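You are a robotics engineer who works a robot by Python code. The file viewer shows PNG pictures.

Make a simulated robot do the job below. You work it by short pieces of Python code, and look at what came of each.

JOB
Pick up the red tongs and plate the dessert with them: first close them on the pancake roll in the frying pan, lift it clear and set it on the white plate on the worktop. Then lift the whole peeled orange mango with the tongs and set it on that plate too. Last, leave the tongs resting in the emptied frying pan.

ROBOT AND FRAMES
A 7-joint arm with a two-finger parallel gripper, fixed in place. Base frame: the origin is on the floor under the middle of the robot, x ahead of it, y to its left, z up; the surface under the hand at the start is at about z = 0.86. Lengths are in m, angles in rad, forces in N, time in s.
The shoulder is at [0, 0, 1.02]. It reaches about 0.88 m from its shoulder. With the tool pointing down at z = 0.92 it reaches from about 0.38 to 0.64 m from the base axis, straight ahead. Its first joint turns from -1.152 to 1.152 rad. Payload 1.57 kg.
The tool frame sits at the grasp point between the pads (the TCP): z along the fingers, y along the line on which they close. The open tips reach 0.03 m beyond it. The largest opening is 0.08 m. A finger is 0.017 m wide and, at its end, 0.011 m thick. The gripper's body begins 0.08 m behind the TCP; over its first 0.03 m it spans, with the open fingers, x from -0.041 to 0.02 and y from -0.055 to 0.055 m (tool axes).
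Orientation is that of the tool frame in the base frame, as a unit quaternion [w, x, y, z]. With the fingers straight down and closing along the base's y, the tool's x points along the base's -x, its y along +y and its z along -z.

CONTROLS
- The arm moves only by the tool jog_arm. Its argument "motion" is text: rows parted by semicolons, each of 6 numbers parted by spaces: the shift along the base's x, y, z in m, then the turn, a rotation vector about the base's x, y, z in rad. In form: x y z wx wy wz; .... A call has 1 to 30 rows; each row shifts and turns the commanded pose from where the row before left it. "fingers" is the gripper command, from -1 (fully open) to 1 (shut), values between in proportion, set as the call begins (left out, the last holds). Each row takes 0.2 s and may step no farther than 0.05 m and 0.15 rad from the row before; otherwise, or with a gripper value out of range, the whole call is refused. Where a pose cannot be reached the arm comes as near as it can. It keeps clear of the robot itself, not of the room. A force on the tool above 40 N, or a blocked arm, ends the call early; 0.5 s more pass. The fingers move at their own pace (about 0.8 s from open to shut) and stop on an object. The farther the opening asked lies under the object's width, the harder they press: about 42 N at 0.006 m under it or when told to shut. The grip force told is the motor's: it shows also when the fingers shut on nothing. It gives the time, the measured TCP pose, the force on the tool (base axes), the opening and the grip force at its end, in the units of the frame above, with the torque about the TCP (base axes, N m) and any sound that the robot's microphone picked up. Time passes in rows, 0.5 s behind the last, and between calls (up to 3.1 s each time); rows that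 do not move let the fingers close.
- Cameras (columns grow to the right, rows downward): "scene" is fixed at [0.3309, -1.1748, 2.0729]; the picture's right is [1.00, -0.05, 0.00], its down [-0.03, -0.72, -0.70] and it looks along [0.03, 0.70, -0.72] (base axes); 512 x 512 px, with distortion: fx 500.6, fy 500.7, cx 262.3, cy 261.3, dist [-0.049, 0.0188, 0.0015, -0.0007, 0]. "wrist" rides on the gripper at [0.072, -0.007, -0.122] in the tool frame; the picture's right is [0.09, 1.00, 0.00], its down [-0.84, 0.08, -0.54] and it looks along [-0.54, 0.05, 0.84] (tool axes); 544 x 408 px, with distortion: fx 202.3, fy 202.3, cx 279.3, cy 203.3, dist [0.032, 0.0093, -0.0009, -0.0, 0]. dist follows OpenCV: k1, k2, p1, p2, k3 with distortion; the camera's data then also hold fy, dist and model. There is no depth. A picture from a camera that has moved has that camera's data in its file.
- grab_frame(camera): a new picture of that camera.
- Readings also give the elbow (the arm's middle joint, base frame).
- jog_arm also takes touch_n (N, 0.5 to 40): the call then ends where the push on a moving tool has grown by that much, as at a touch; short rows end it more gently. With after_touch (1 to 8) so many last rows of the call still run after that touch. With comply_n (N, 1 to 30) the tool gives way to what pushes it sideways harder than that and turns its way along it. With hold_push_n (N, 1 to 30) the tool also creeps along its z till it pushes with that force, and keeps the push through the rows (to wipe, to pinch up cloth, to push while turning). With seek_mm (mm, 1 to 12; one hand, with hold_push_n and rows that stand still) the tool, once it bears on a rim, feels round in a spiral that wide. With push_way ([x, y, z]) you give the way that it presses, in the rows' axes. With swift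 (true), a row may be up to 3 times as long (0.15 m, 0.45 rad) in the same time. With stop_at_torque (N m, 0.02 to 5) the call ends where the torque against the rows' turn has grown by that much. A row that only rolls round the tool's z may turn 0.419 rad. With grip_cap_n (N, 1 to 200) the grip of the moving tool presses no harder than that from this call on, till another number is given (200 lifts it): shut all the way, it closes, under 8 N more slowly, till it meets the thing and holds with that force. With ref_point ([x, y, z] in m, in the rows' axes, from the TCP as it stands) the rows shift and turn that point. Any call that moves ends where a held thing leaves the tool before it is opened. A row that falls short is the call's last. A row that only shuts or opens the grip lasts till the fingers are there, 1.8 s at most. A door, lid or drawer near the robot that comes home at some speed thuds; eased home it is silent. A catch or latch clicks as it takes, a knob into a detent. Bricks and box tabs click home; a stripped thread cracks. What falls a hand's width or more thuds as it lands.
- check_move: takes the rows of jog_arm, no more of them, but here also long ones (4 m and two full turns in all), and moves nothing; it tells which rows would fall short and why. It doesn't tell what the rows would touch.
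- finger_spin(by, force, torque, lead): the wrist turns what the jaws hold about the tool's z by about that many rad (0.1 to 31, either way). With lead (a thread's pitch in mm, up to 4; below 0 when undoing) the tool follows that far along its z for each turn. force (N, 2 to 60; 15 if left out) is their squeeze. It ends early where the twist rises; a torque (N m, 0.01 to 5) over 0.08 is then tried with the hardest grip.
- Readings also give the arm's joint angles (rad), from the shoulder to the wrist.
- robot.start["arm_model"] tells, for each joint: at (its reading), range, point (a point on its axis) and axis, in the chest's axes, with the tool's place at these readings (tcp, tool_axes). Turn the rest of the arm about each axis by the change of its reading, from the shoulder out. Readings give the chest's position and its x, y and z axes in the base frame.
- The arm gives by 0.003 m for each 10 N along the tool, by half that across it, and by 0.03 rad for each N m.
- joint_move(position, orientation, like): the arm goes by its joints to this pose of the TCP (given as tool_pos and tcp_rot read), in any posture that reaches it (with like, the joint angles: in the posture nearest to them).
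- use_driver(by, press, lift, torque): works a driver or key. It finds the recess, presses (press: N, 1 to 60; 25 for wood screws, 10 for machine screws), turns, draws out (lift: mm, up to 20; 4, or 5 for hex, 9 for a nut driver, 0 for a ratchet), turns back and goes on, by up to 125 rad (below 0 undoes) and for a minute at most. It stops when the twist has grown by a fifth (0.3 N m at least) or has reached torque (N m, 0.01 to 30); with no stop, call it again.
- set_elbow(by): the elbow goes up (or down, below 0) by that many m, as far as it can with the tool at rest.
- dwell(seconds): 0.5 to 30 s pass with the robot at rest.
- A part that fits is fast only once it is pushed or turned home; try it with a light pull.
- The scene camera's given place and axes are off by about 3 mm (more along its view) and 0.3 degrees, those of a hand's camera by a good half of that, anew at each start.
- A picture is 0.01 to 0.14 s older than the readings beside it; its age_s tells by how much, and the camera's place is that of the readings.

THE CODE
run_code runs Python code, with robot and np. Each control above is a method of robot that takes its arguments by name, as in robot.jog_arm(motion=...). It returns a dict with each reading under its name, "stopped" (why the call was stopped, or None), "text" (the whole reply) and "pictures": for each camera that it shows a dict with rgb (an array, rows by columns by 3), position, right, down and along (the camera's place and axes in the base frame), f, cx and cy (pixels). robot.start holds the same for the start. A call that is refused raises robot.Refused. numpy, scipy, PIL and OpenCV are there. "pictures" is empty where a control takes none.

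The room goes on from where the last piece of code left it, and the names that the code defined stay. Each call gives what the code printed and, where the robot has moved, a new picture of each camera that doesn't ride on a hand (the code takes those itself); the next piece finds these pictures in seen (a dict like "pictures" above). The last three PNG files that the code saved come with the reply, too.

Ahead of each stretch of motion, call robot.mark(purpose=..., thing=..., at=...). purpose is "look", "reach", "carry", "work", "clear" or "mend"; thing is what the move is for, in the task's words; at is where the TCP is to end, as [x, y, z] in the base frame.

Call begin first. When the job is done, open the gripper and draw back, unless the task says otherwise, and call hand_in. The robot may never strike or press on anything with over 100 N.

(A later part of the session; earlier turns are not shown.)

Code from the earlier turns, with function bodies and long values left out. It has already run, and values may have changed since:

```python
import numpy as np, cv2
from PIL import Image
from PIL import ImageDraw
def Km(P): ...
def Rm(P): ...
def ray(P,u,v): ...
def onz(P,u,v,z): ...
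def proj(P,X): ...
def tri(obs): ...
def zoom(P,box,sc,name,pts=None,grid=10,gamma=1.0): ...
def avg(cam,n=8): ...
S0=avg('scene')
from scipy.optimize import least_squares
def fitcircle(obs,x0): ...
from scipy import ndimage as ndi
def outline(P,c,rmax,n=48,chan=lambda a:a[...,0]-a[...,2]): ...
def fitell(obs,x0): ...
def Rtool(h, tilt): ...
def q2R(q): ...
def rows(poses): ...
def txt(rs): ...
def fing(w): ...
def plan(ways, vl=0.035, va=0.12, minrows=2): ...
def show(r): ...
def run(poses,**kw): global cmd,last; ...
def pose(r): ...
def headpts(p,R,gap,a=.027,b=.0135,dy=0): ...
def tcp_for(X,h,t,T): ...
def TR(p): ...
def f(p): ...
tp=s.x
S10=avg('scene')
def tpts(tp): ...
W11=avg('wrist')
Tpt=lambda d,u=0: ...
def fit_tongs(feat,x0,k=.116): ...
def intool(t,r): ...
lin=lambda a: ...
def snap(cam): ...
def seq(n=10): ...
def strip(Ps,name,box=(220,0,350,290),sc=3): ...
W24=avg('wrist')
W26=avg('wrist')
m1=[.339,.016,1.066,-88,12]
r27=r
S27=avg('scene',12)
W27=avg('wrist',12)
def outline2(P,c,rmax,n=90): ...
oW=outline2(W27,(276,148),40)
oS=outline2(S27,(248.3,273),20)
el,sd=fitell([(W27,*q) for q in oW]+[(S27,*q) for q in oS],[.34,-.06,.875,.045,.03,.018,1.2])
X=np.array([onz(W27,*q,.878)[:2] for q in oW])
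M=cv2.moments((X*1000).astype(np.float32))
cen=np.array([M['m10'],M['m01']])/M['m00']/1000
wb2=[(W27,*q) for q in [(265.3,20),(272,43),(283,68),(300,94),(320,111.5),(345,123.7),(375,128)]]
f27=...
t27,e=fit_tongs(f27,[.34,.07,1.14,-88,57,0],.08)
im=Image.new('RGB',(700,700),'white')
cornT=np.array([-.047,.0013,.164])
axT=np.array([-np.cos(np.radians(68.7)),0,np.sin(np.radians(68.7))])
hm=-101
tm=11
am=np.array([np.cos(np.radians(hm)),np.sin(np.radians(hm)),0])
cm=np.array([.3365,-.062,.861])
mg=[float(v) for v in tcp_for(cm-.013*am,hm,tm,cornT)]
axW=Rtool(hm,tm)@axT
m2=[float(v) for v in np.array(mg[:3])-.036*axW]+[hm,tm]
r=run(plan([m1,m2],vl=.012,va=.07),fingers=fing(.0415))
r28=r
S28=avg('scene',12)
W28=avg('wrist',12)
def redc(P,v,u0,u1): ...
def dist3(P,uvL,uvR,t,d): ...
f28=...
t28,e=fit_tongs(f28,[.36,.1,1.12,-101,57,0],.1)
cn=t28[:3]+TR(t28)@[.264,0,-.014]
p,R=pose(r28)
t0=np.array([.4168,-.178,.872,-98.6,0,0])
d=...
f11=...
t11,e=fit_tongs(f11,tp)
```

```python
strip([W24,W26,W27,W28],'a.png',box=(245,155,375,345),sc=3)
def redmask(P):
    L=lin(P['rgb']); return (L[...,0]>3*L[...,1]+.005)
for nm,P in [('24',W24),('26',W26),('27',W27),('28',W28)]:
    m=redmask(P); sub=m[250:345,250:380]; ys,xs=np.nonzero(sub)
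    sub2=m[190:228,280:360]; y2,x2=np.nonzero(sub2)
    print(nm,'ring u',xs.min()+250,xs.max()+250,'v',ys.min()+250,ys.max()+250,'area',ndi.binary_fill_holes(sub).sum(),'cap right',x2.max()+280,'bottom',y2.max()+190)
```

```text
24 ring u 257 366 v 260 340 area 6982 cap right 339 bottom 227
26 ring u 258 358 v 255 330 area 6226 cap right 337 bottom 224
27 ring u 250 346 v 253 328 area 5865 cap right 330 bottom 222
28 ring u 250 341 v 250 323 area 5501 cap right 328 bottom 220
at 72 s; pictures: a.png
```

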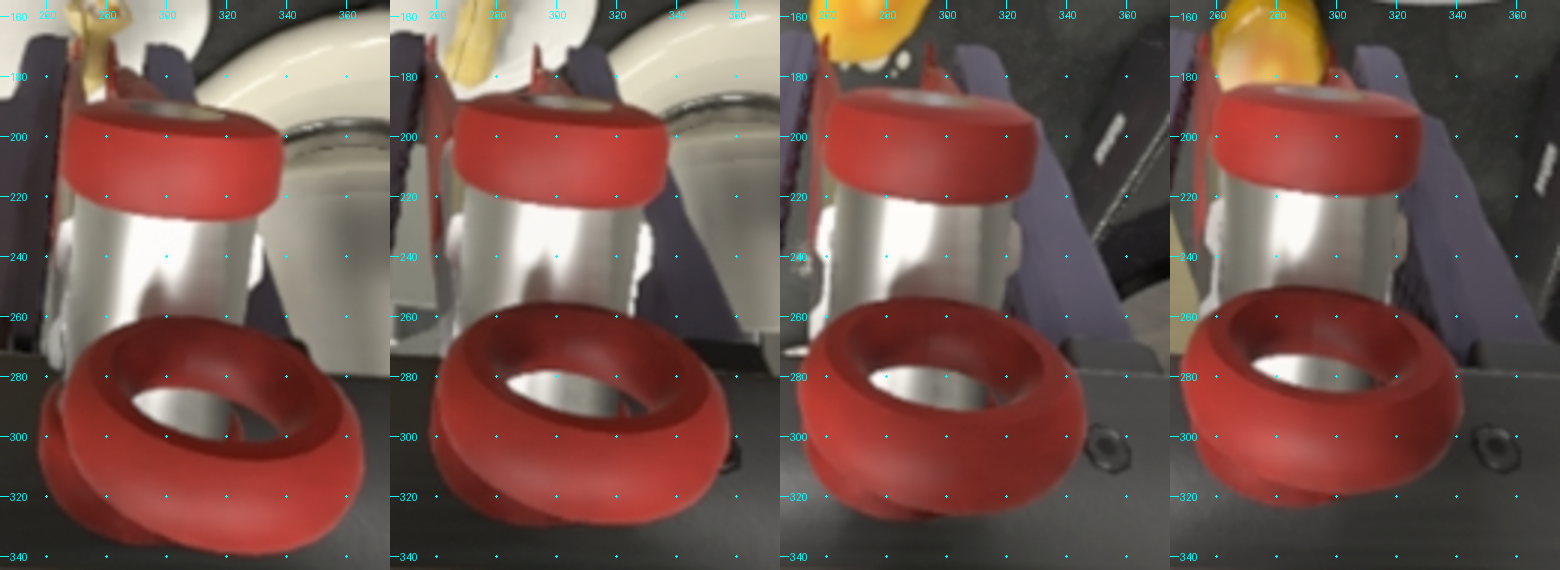

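```python
nm_=np.array([-am[1],am[0],0]); s=(X-cm[:2])@am[:2]; w=(X-cm[:2])@nm_[:2]
for s0 in np.arange(-.04,.031,.005):
    a=np.interp(s0,np.sort(s[w>0]),w[w>0][np.argsort(s[w>0])]); b=np.interp(s0,np.sort(s[w<0]),w[w<0][np.argsort(s[w<0])]); print('%.3f w %.4f mid %.4f'%(s0,a-b,(a+b)/2))
cornT=np.array([-.048,.002,.1652]); tm=2
def mpose(s0,z,lat=0,t=None): return [float(v) for v in tcp_for(np.r_[cm[:2],z]+s0*am+lat*nm_,hm,tm if t is None else t,cornT)]
m3=mpose(-.047,.8595,.0012); print(m3)
R=Rtool(hm,tm); p=np.array(m3[:3]); axW=R@axT; nW=R@np.array([axT[2],0,-axT[0]])
cn=p+R@cornT
for z in (.93,.95,.975,.98):
    q=cn-axW*((z-cn[2])/-axW[2])-.003*nW+.024*nm_; print('arm edge',z,np.hypot(q[0]-.413,q[1]-.1406))
q=p+R@[.0085,.034,.03]; print('finger',q,np.hypot(q[0]-.413,q[1]-.1406))
```

```text
-0.040 w 0.0448 mid -0.0007
-0.035 w 0.0497 mid -0.0008
-0.030 w 0.0532 mid -0.0013
-0.025 w 0.0573 mid -0.0015
-0.020 w 0.0599 mid -0.0005
-0.015 w 0.0616 mid 0.0002
-0.010 w 0.0623 mid 0.0005
-0.005 w 0.0636 mid 0.0001
-0.000 w 0.0633 mid -0.0004
0.005 w 0.0620 mid 0.0002
0.010 w 0.0609 mid 0.0008
0.015 w 0.0598 mid 0.0008
0.020 w 0.0582 mid 0.0001
0.025 w 0.0550 mid -0.0006
0.030 w 0.0518 mid -0.0001
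[0.35493606308305575, 0.03703799682395058, 1.0229241887818346, -101.0, 2.0]
arm edge 0.93 0.13932166359707543
arm edge 0.95 0.1307382080366927
arm edge 0.975 0.12001491464622288
arm edge 0.98 0.11787120564825641
finger [0.3897 0.0379 0.9926] 0.10534029543361258
at 72 s; pictures: none, as the robot has not moved
```

```python
m3=mpose(-.050,.8600,.0012)
robot.mark(purpose='reach',thing='mango',at=mpose(-.027,.861)[:3])
r=run(plan([m2,mpose(-.048,.877,.0012,4),m3],vl=.008,va=.05))
r29=r;snap('scene');S29=avg('scene',12);W29=avg('wrist',12)
zoom(S29,(215,200,285,295),14,'b.png',gamma=.8)
zoom(W29,(240,130,320,205),14,'c.png',gamma=.7)
strip([W28,W29],'a.png',box=(245,155,375,345),sc=3)
```

```text
time: 74.1
tool_pos: [0.3552, 0.0392, 1.0224]
tcp_rot: [0.011, 0.771, 0.637, -0.012]
ft_force: [-0.2, -0.1, 0.2]
ft_torque: [0.03, -0.02, -0.01]
gripper_width: 0.0418
finger_force: 2.2
joint angles: [-0.129, -0.049, 0.471, 1.663, -0.037, 1.066, 1.906]
elbow: [0.092, 0.0114, 1.3575]
joints allow a turn about the tool's z of: [1.047, -4.887]
chest position: [-0.0004, -0.0001, 1.0202]
chest axes: [[1.0, 0.0, 0.0], [0.0, 1.0, 0.0], [0.0, 0.0, 1.0]]
err [-0.0003 -0.0008 -0.001 ] [ 0.002  -0.0021  0.0022]
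at 74 s; pictures: scene, b.png, c.png, a.png
```

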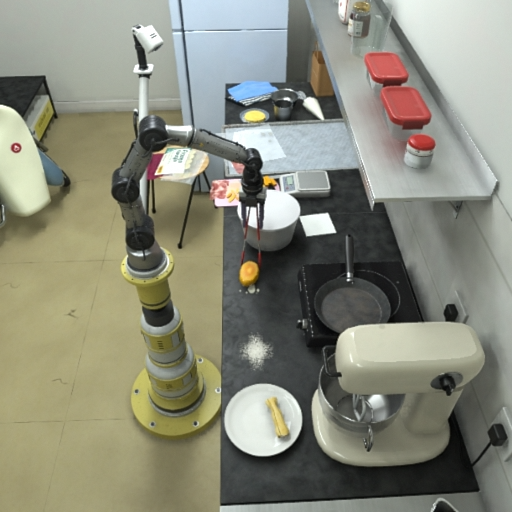

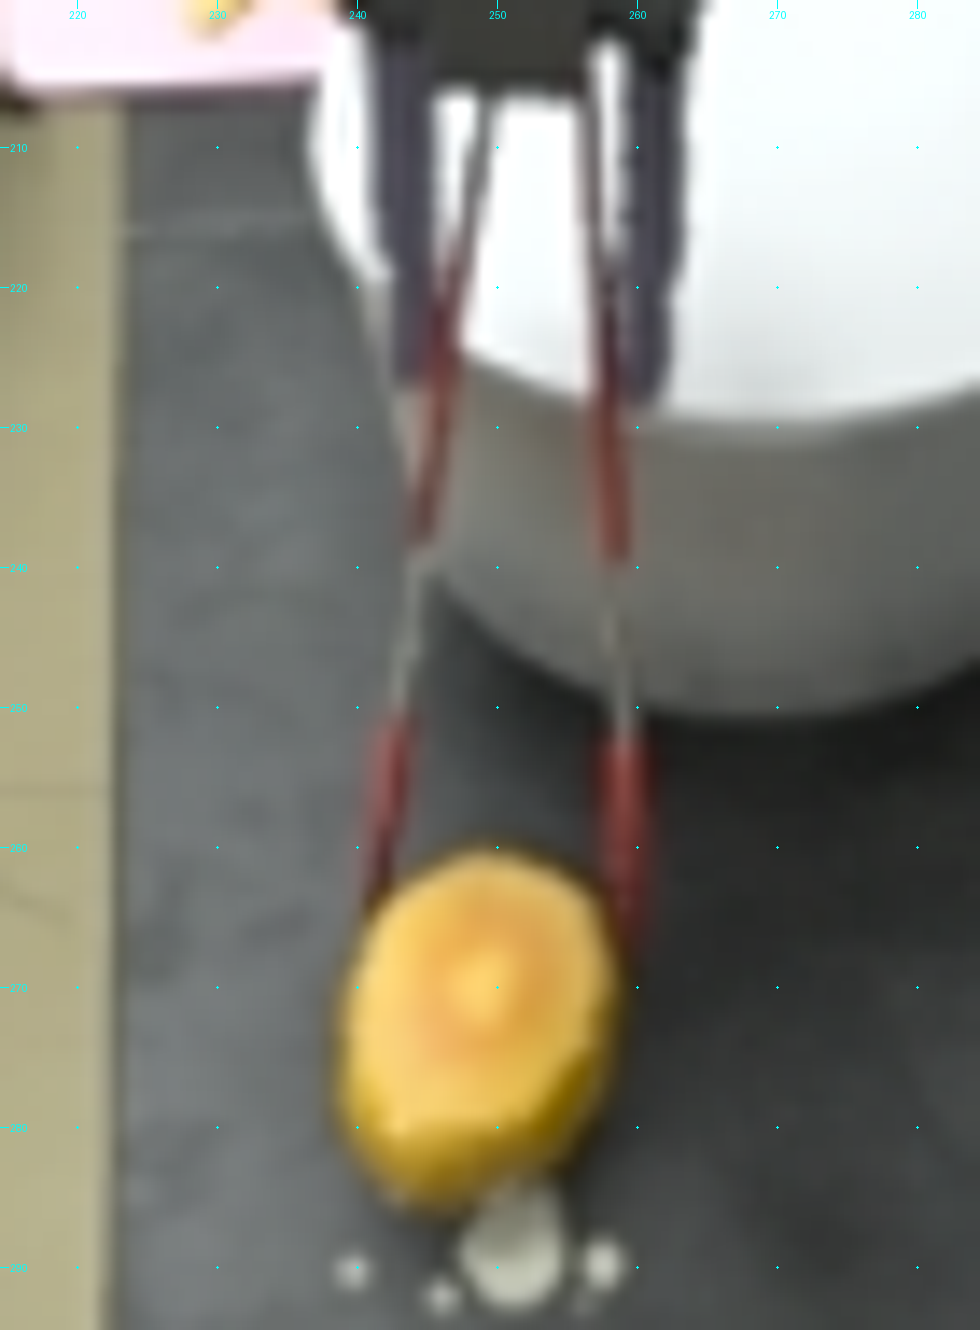

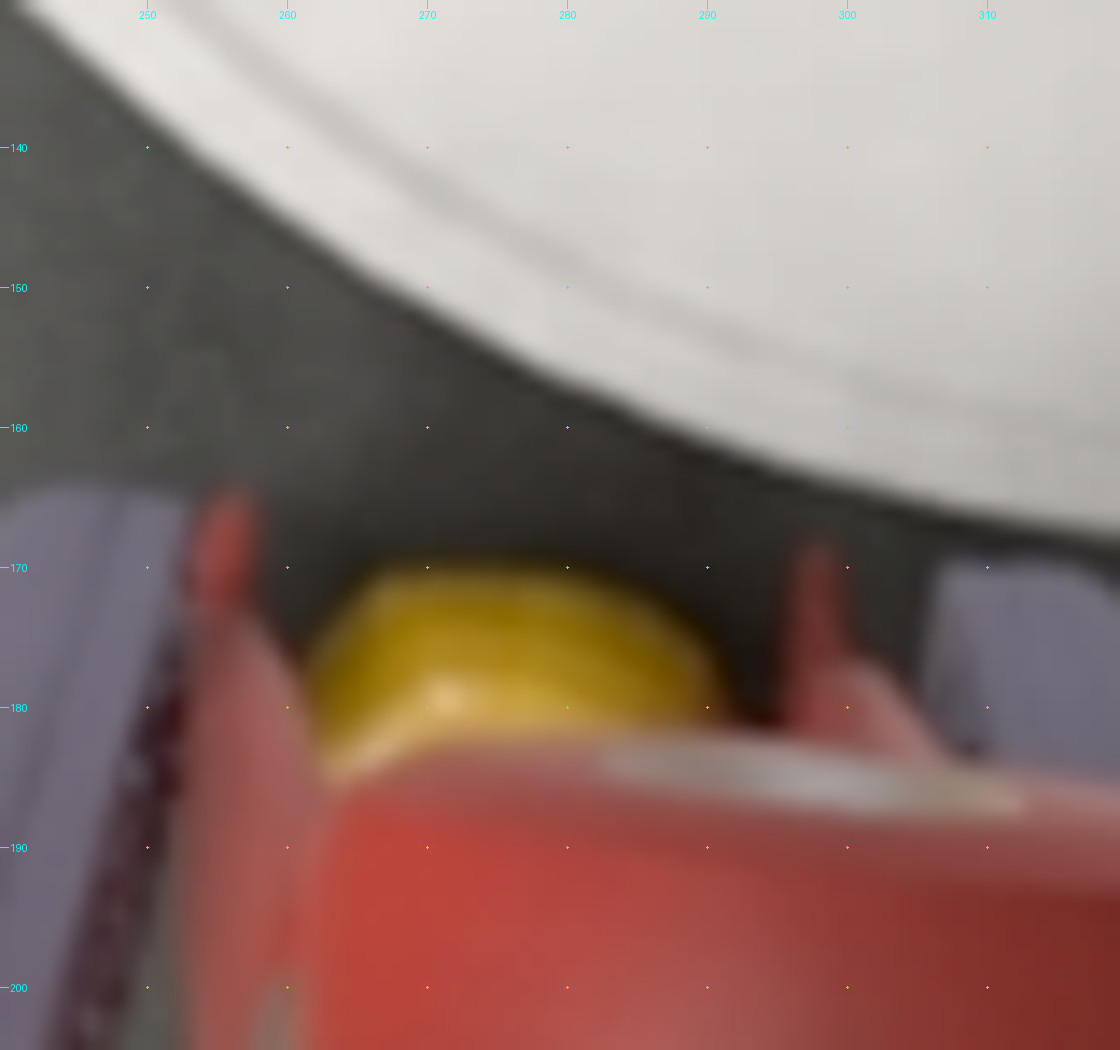

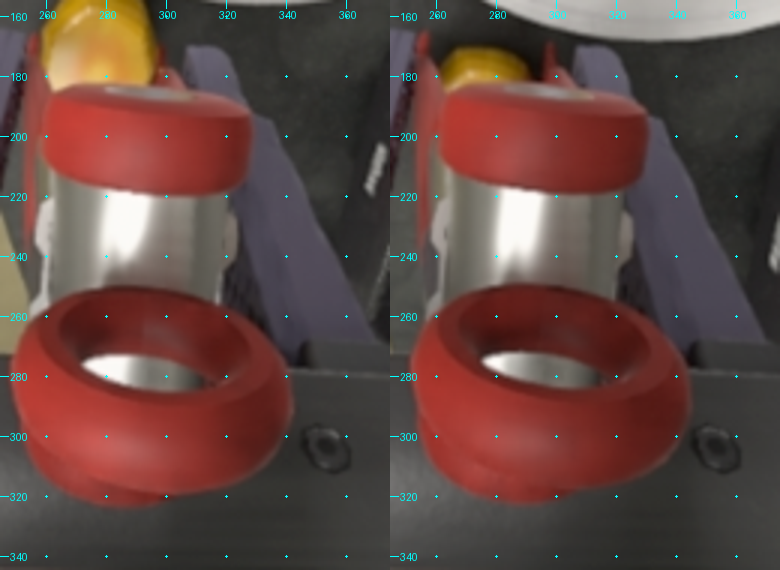

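```python
m4=mpose(-.049,.8592,.0006)
P=(np.array(m4[:3]),Rtool(*m4[3:]))
r=run([P,P,P],fingers=fing(.04455))
r30=r;snap('scene');S30=avg('scene',12);W30=avg('wrist',12)
zoom(S30,(215,200,285,295),14,'b.png',gamma=.8)
zoom(W30,(240,130,320,205),14,'c.png',gamma=.7)
strip([W29,W30],'a.png',box=(245,155,375,345),sc=3)
```

```text
time: 74.8
tool_pos: [0.3546, 0.04, 1.0232]
tcp_rot: [0.012, 0.771, 0.637, -0.012]
ft_force: [0.4, -0.2, 0.1]
mean force: [0.37, 0.2, 0.28]
ft_torque: [0.01, -0.01, 0.03]
gripper_width: 0.0448
finger_force: 0.2
joint angles: [-0.131, -0.052, 0.473, 1.665, -0.038, 1.065, 1.909]
elbow: [0.0924, 0.0118, 1.3626]
joints allow a turn about the tool's z of: [1.047, -4.887]
chest position: [-0.0004, -0.0001, 1.0202]
chest axes: [[1.0, 0.0, 0.0], [0.0, 1.0, 0.0], [0.0, 0.0, 1.0]]
err [-0.0001  0.0009  0.0006] [ 0.0005 -0.0034  0.0023]
at 75 s; pictures: scene, b.png, c.png, a.png
```

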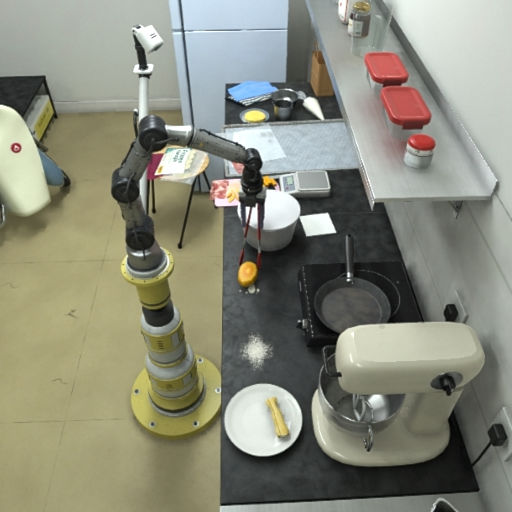

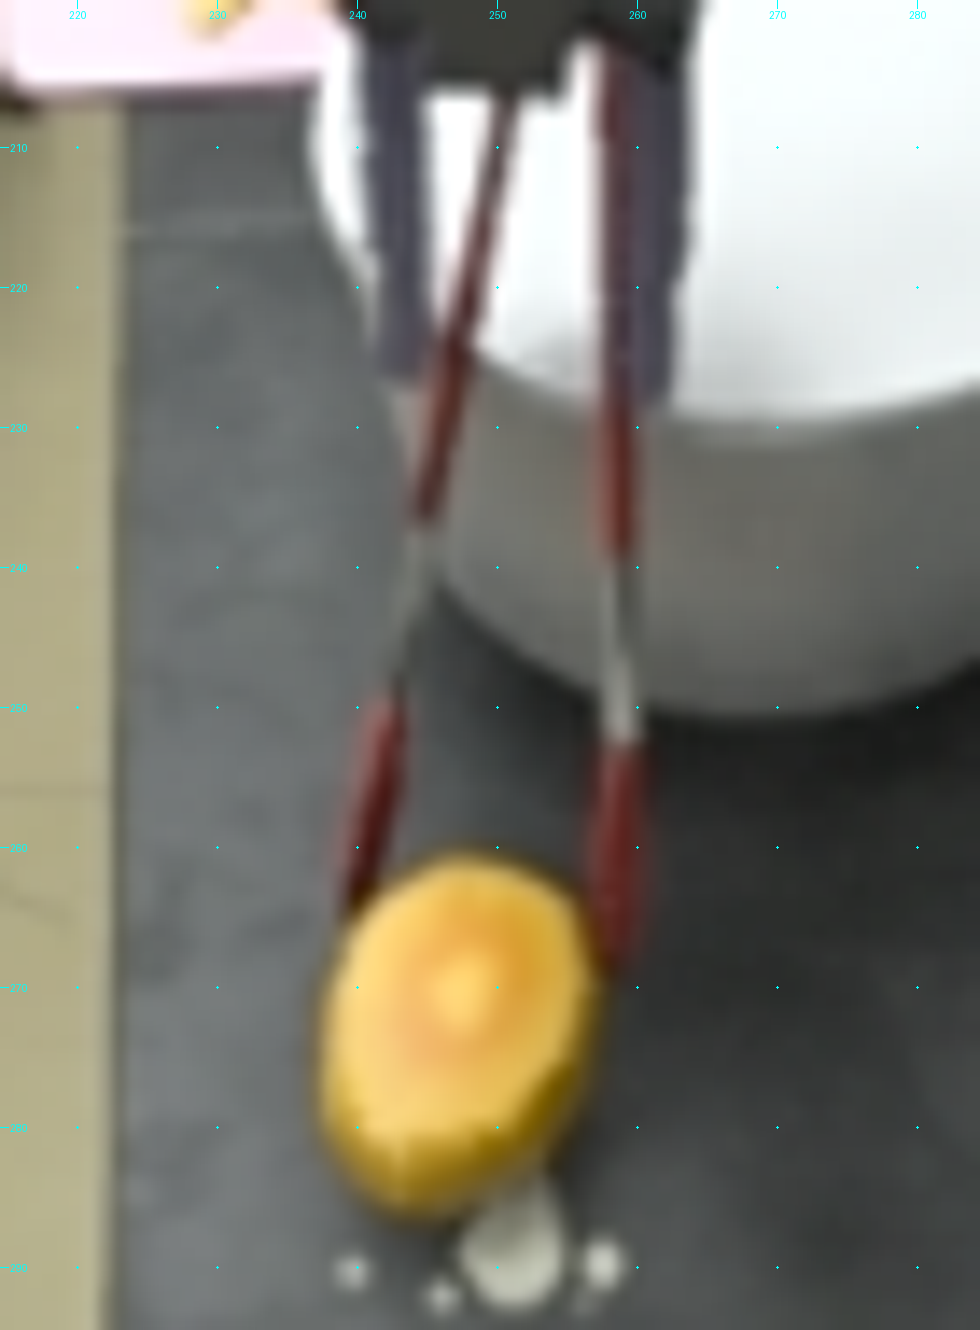

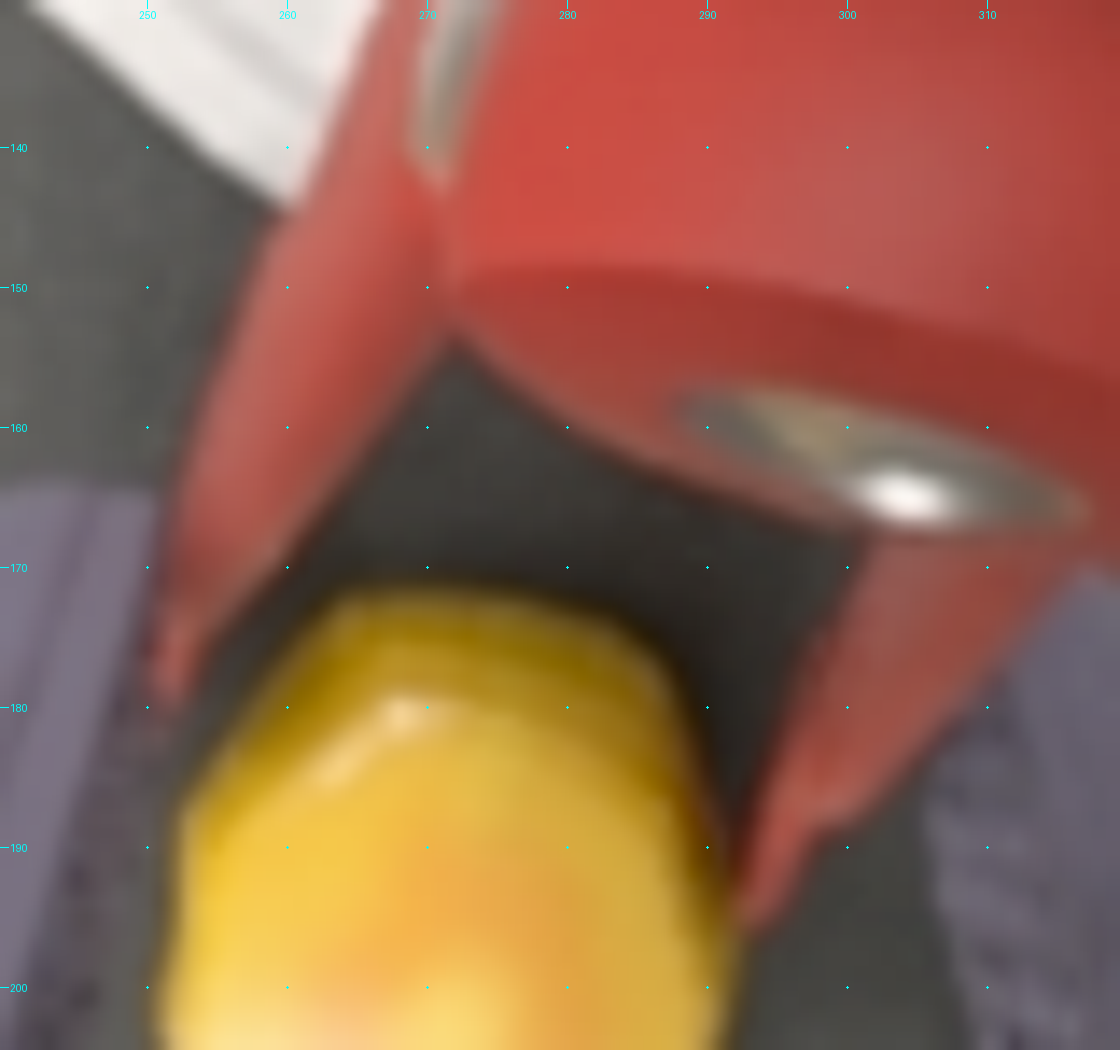

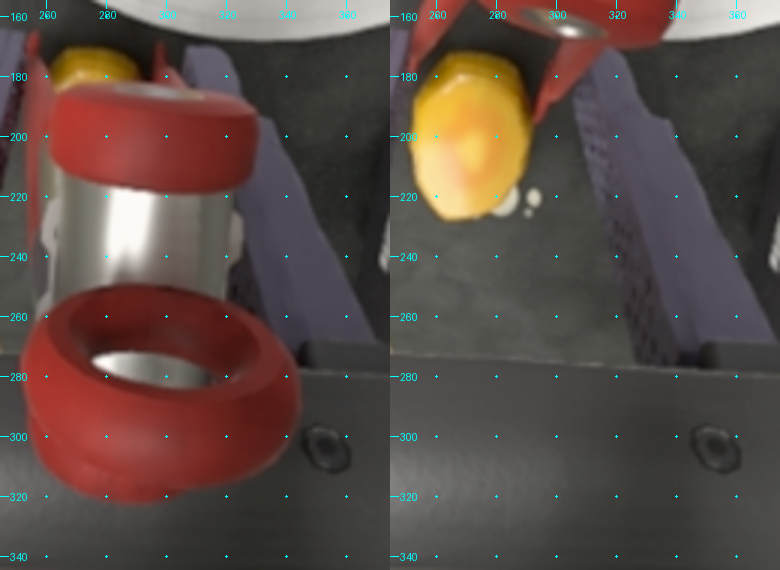

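```python
r=robot.dwell(seconds=0.5); print(r['text'])
r31=r;snap('scene');S31=avg('scene',12);W31=avg('wrist',12)
zoom(W31,(170,0,430,260),5,'a.png',gamma=.8)
zoom(S31,(215,160,305,295),10,'b.png',gamma=.8)
print(np.abs(W31['rgb'].astype(int)-W30['rgb']).max(), np.abs(S31['rgb'][185:255,268:305].astype(int)-S0['rgb'][185:255,268:305]).max())
```

```text
time: 75.3
tool_pos: [0.3545, 0.04, 1.023]
tcp_rot: [0.011, 0.771, 0.637, -0.012]
ft_force: [0.1, 0.3, 0.5]
mean force: [0.6, 0.22, 0.28]
ft_torque: [-0.01, 0.01, 0.0]
gripper_width: 0.045
finger_force: 1.0
joint angles: [-0.131, -0.052, 0.473, 1.665, -0.038, 1.065, 1.909]
elbow: [0.0924, 0.0118, 1.3626]
chest position: [-0.0004, -0.0001, 1.0202]
chest axes: [[1.0, 0.0, 0.0], [0.0, 1.0, 0.0], [0.0, 0.0, 1.0]]
199 66
at 75 s; pictures: scene, a.png, b.png
```

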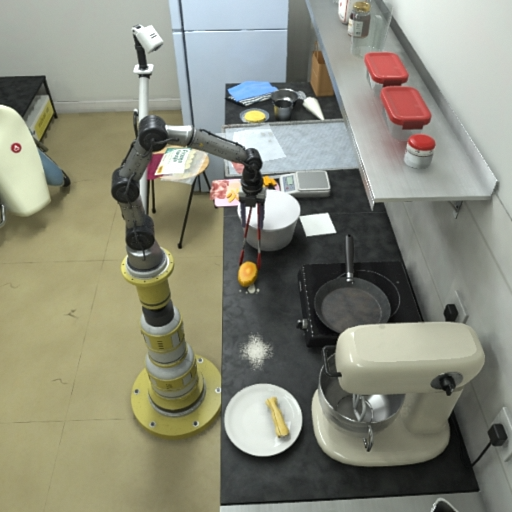

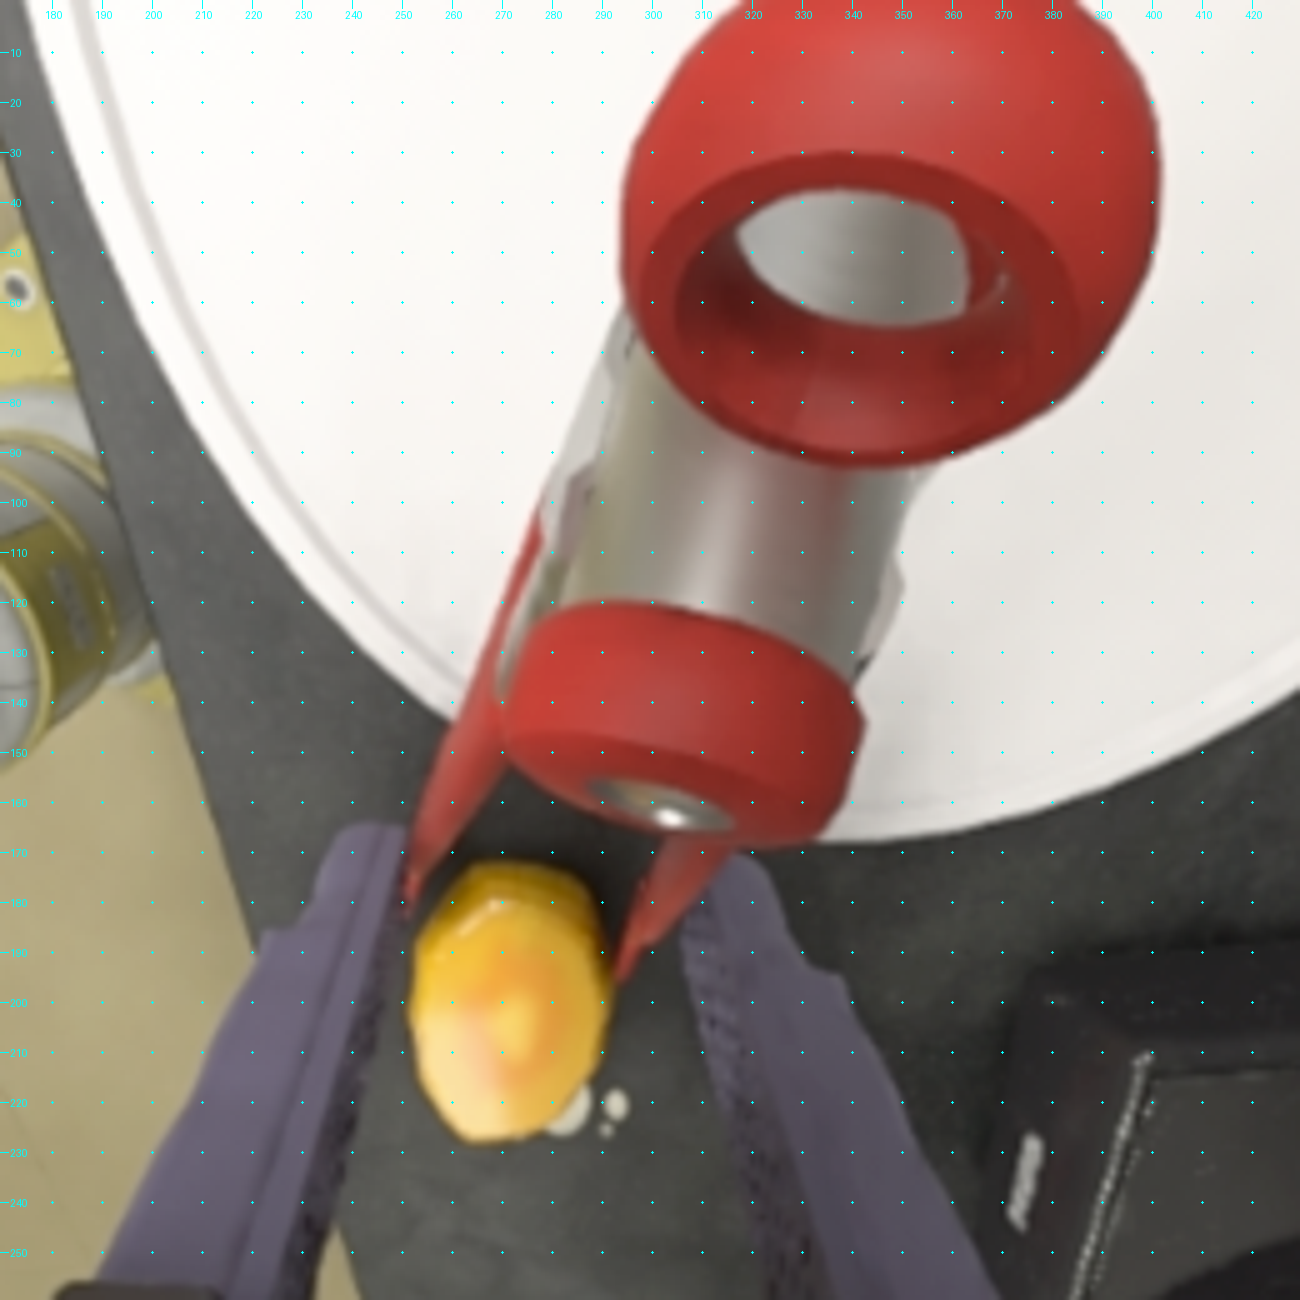

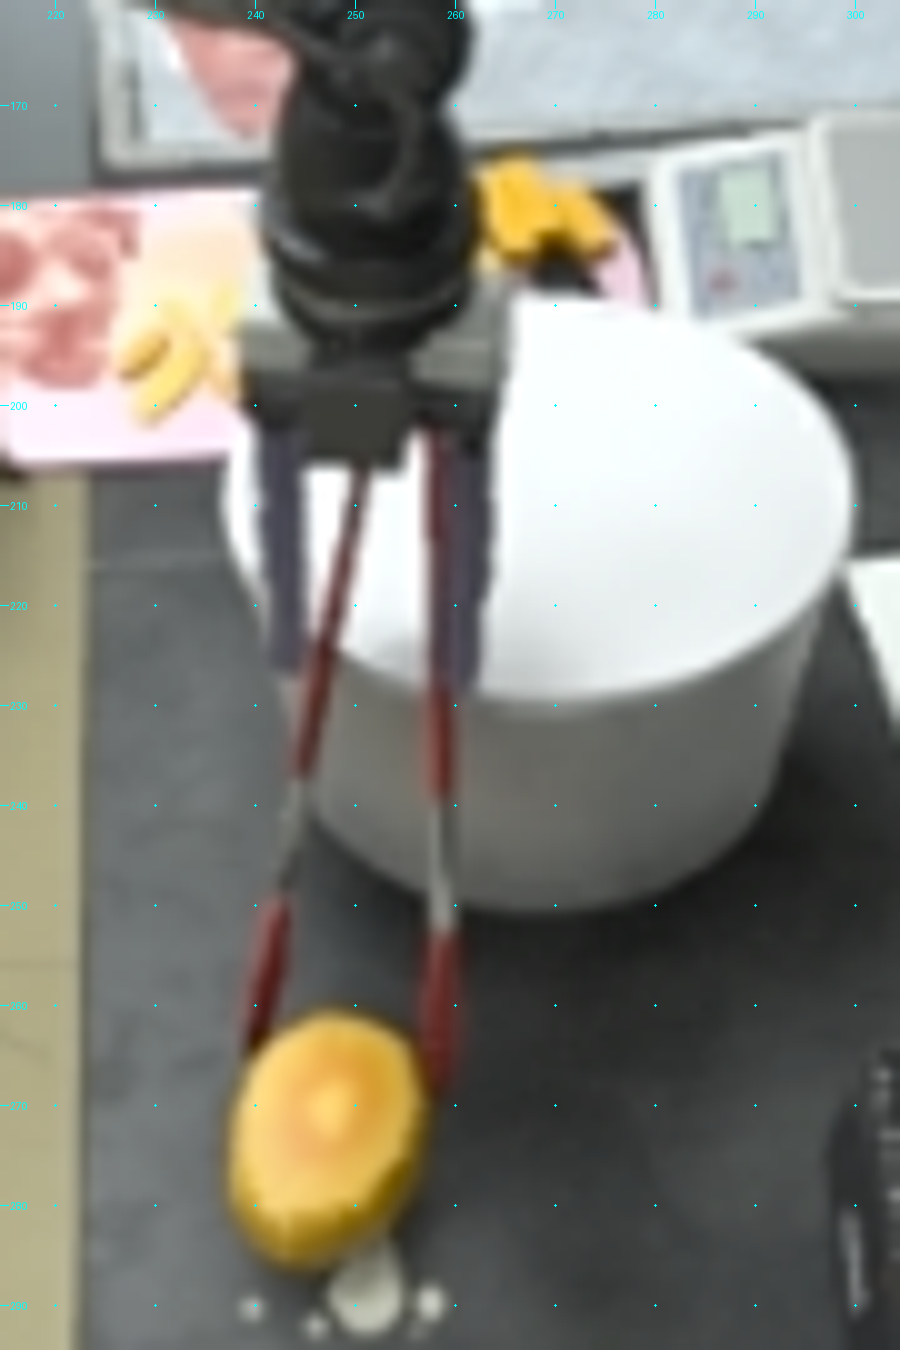

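```python
def fit2(feat,x0,k=.112):
    def f(p):
        out=[]
        for P,uv,(d,s,u) in feat:
            q=np.array([d,s*(.0055+k*d),u]); out+=list((proj(P,p[:3]+TR(p)@q)[0]-uv)*(1 if P['f']<300 else .8)*(0.25 if (d<.03 and P['f']<300) else 1))
        return out
    s=least_squares(f,list(x0)); return s.x,np.round(s.fun,1)
f31=[(W31,(302,160.5),(0,0,.015)),(W31,(347,42),(-.015,0,0)),(W31,(251,183),(.256,-1,.0135)),(W31,(293,196.3),(.256,1,.0135)),(W31,(298,188.5),(.161,1,.011)),(S31,(244.7,237.5),(.161,-1,.008)),(S31,(258.5,239.5),(.161,1,.008)),(S31,(242,249),(.207,-1,.005)),(S31,(258.6,252.5),(.207,1,.005)),(S31,(258,269),(.264,1,0))]
t31,e=fit2(f31,[.37,.1,1.1,-105,55,10]); print(t31,e)
p,R=pose(r31)
def TP(t,d,s,u,k=.112): return t[:3]+TR(t)@np.array([d,s*(.0055+k*d),u])
for s_ in(-1,1):
    for d in (.10,.12,.135,.15): print(s_,d,'axis T',R.T@(TP(t31,d,s_,0)-p),'top T',R.T@(TP(t31,d,s_,.011)-p),'low W',TP(t31,d,s_,-.011),round(np.hypot(*(TP(t31,d,s_,-.011)[:2]-[.413,.1406])),4))
    print('corner',TP(t31,.264,s_,-.014))
print('ring T',R.T@(TP(t31,-.023,0,0)-p))
pts=[TP(t31,d,s_,u) for s_ in(-1,1) for d in (.02,.06,.1,.135,.161,.207,.256) for u in(-.011,.011)]
zoom(W31,(220,80,360,230),8,'a.png',gamma=.8,pts=proj(W31,pts))
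zoom(S31,(225,195,285,290),12,'b.png',gamma=.8,pts=proj(S31,pts))
```

```text
[   0.3705    0.1077    1.0888 -102.1902   56.9989    9.9889] [ 0.3 -1.   0.   0.4 -0.7 -0.2  1.3 -1.  -0.3  1.2 -0.6 -0.8 -0.7 -0.7
 -0.3  0.7 -0.4 -0.   0.7  0.3]
-1 0.1 axis T [ 0.0184 -0.0148  0.019 ] top T [ 0.0092 -0.0169  0.0134] low W [0.3472 0.0688 0.9974] 0.0974
-1 0.12 axis T [ 0.0085 -0.0172  0.0364] top T [-0.0007 -0.0193  0.0307] low W [0.3428 0.0589 0.9805] 0.1077
-1 0.135 axis T [ 0.001  -0.0191  0.0493] top T [-0.0082 -0.0212  0.0437] low W [0.3395 0.0515 0.9677] 0.1155
-1 0.15 axis T [-0.0064 -0.021   0.0623] top T [-0.0157 -0.0231  0.0567] low W [0.3362 0.0441 0.955 ] 0.1233
corner [ 0.3122 -0.0098  0.8566]
1 0.1 axis T [0.0127 0.018  0.0161] top T [0.0035 0.0159 0.0105] low W [0.3783 0.0571 1.0006] 0.0905
1 0.12 axis T [0.002  0.0199 0.033 ] top T [-0.0072  0.0178  0.0274] low W [0.3781 0.0456 0.984 ] 0.1012
1 0.135 axis T [-0.006   0.0214  0.0457] top T [-0.0153  0.0193  0.0401] low W [0.3779 0.0371 0.9716] 0.1093
1 0.15 axis T [-0.0141  0.0228  0.0584] top T [-0.0233  0.0207  0.0528] low W [0.3778 0.0285 0.9592] 0.1175
corner [ 0.3776 -0.0344  0.8632]
ring T [ 0.0792  0.0033 -0.0877]
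at 75 s; pictures: a.png, b.png
```

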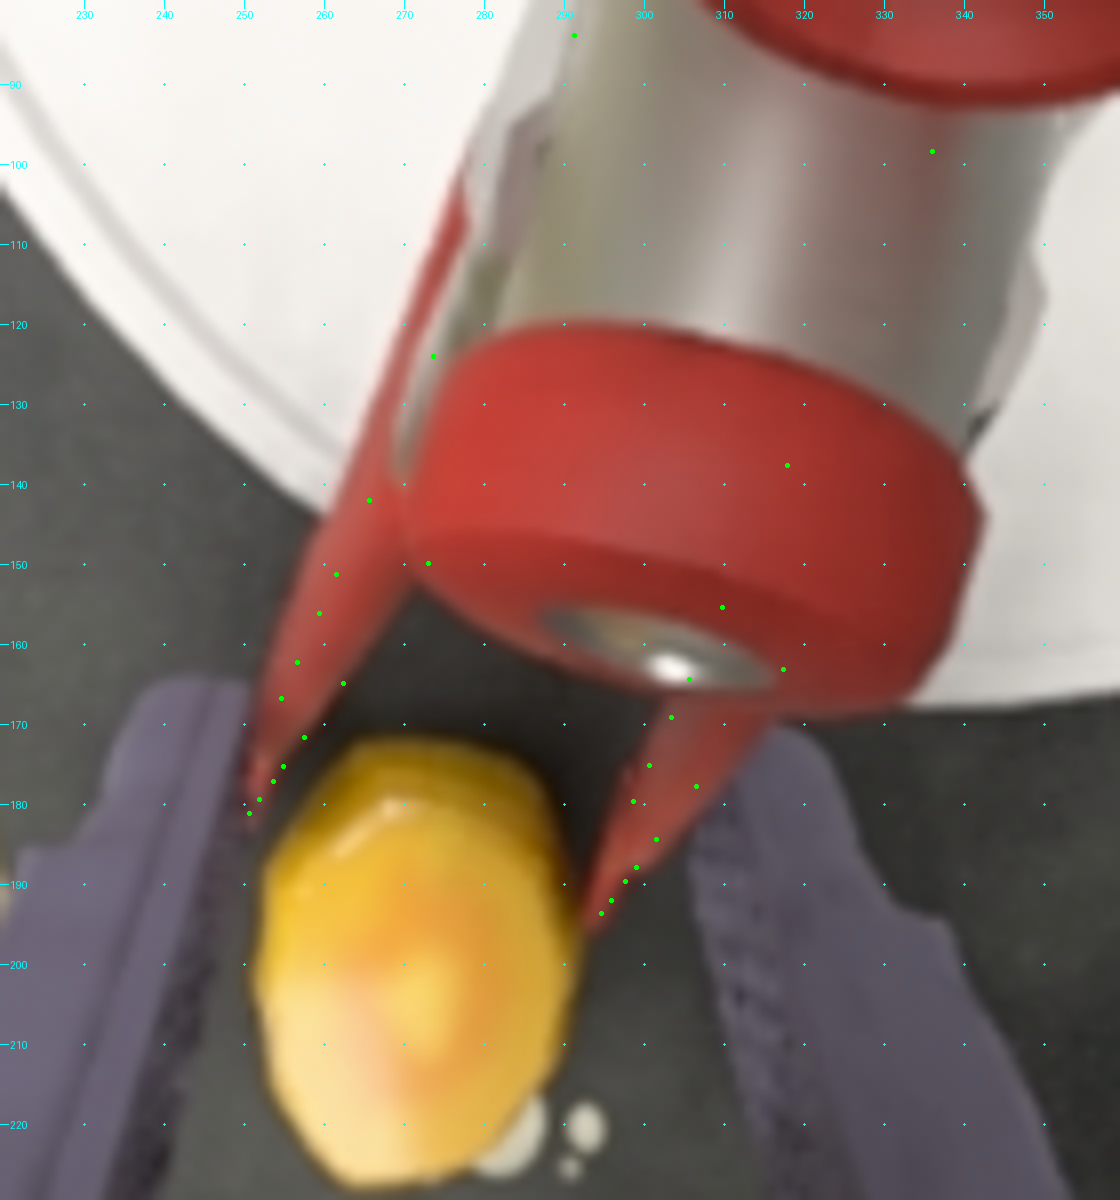

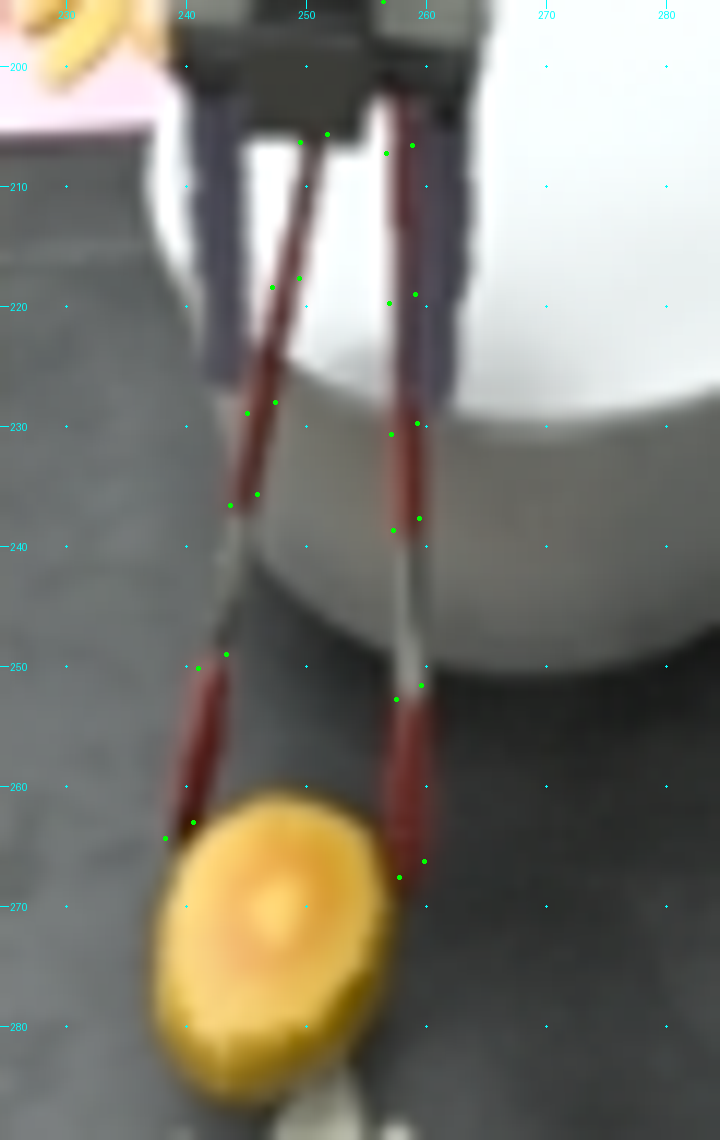

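```python
R=Rtool(*m4[3:]); m5=[float(v) for v in np.array(m4[:3])+R@[.007,.0005,.009]]+m4[3:]
robot.mark(purpose='mend',thing='red tongs',at=m5[:3])
r=run(plan([m4,m5],vl=.005))
Wa=snap('wrist')
r32=r;S32=avg('scene');W32=avg('wrist')
zoom(W32,(170,0,430,260),5,'a.png',gamma=.8)
zoom(S32,(215,160,305,295),10,'b.png',gamma=.8)
```

```text
time: 76.9
tool_pos: [0.3565, 0.0452, 1.0123]
tcp_rot: [0.013, 0.772, 0.636, -0.013]
ft_force: [-0.1, 1.2, -0.1]
ft_torque: [-0.01, 0.02, 0.04]
gripper_width: 0.0445
finger_force: 0.2
joint angles: [-0.15, -0.042, 0.485, 1.669, -0.042, 1.038, 1.934]
elbow: [0.099, 0.0148, 1.357]
joints allow a turn about the tool's z of: [1.047, -4.887]
chest position: [-0.0004, -0.0001, 1.0202]
chest axes: [[1.0, 0.0, 0.0], [0.0, 1.0, 0.0], [0.0, 0.0, 1.0]]
err [ 0.     -0.0004 -0.0011] [-0.0023 -0.0031 -0.0005]
at 77 s; pictures: scene, a.png, b.png
```

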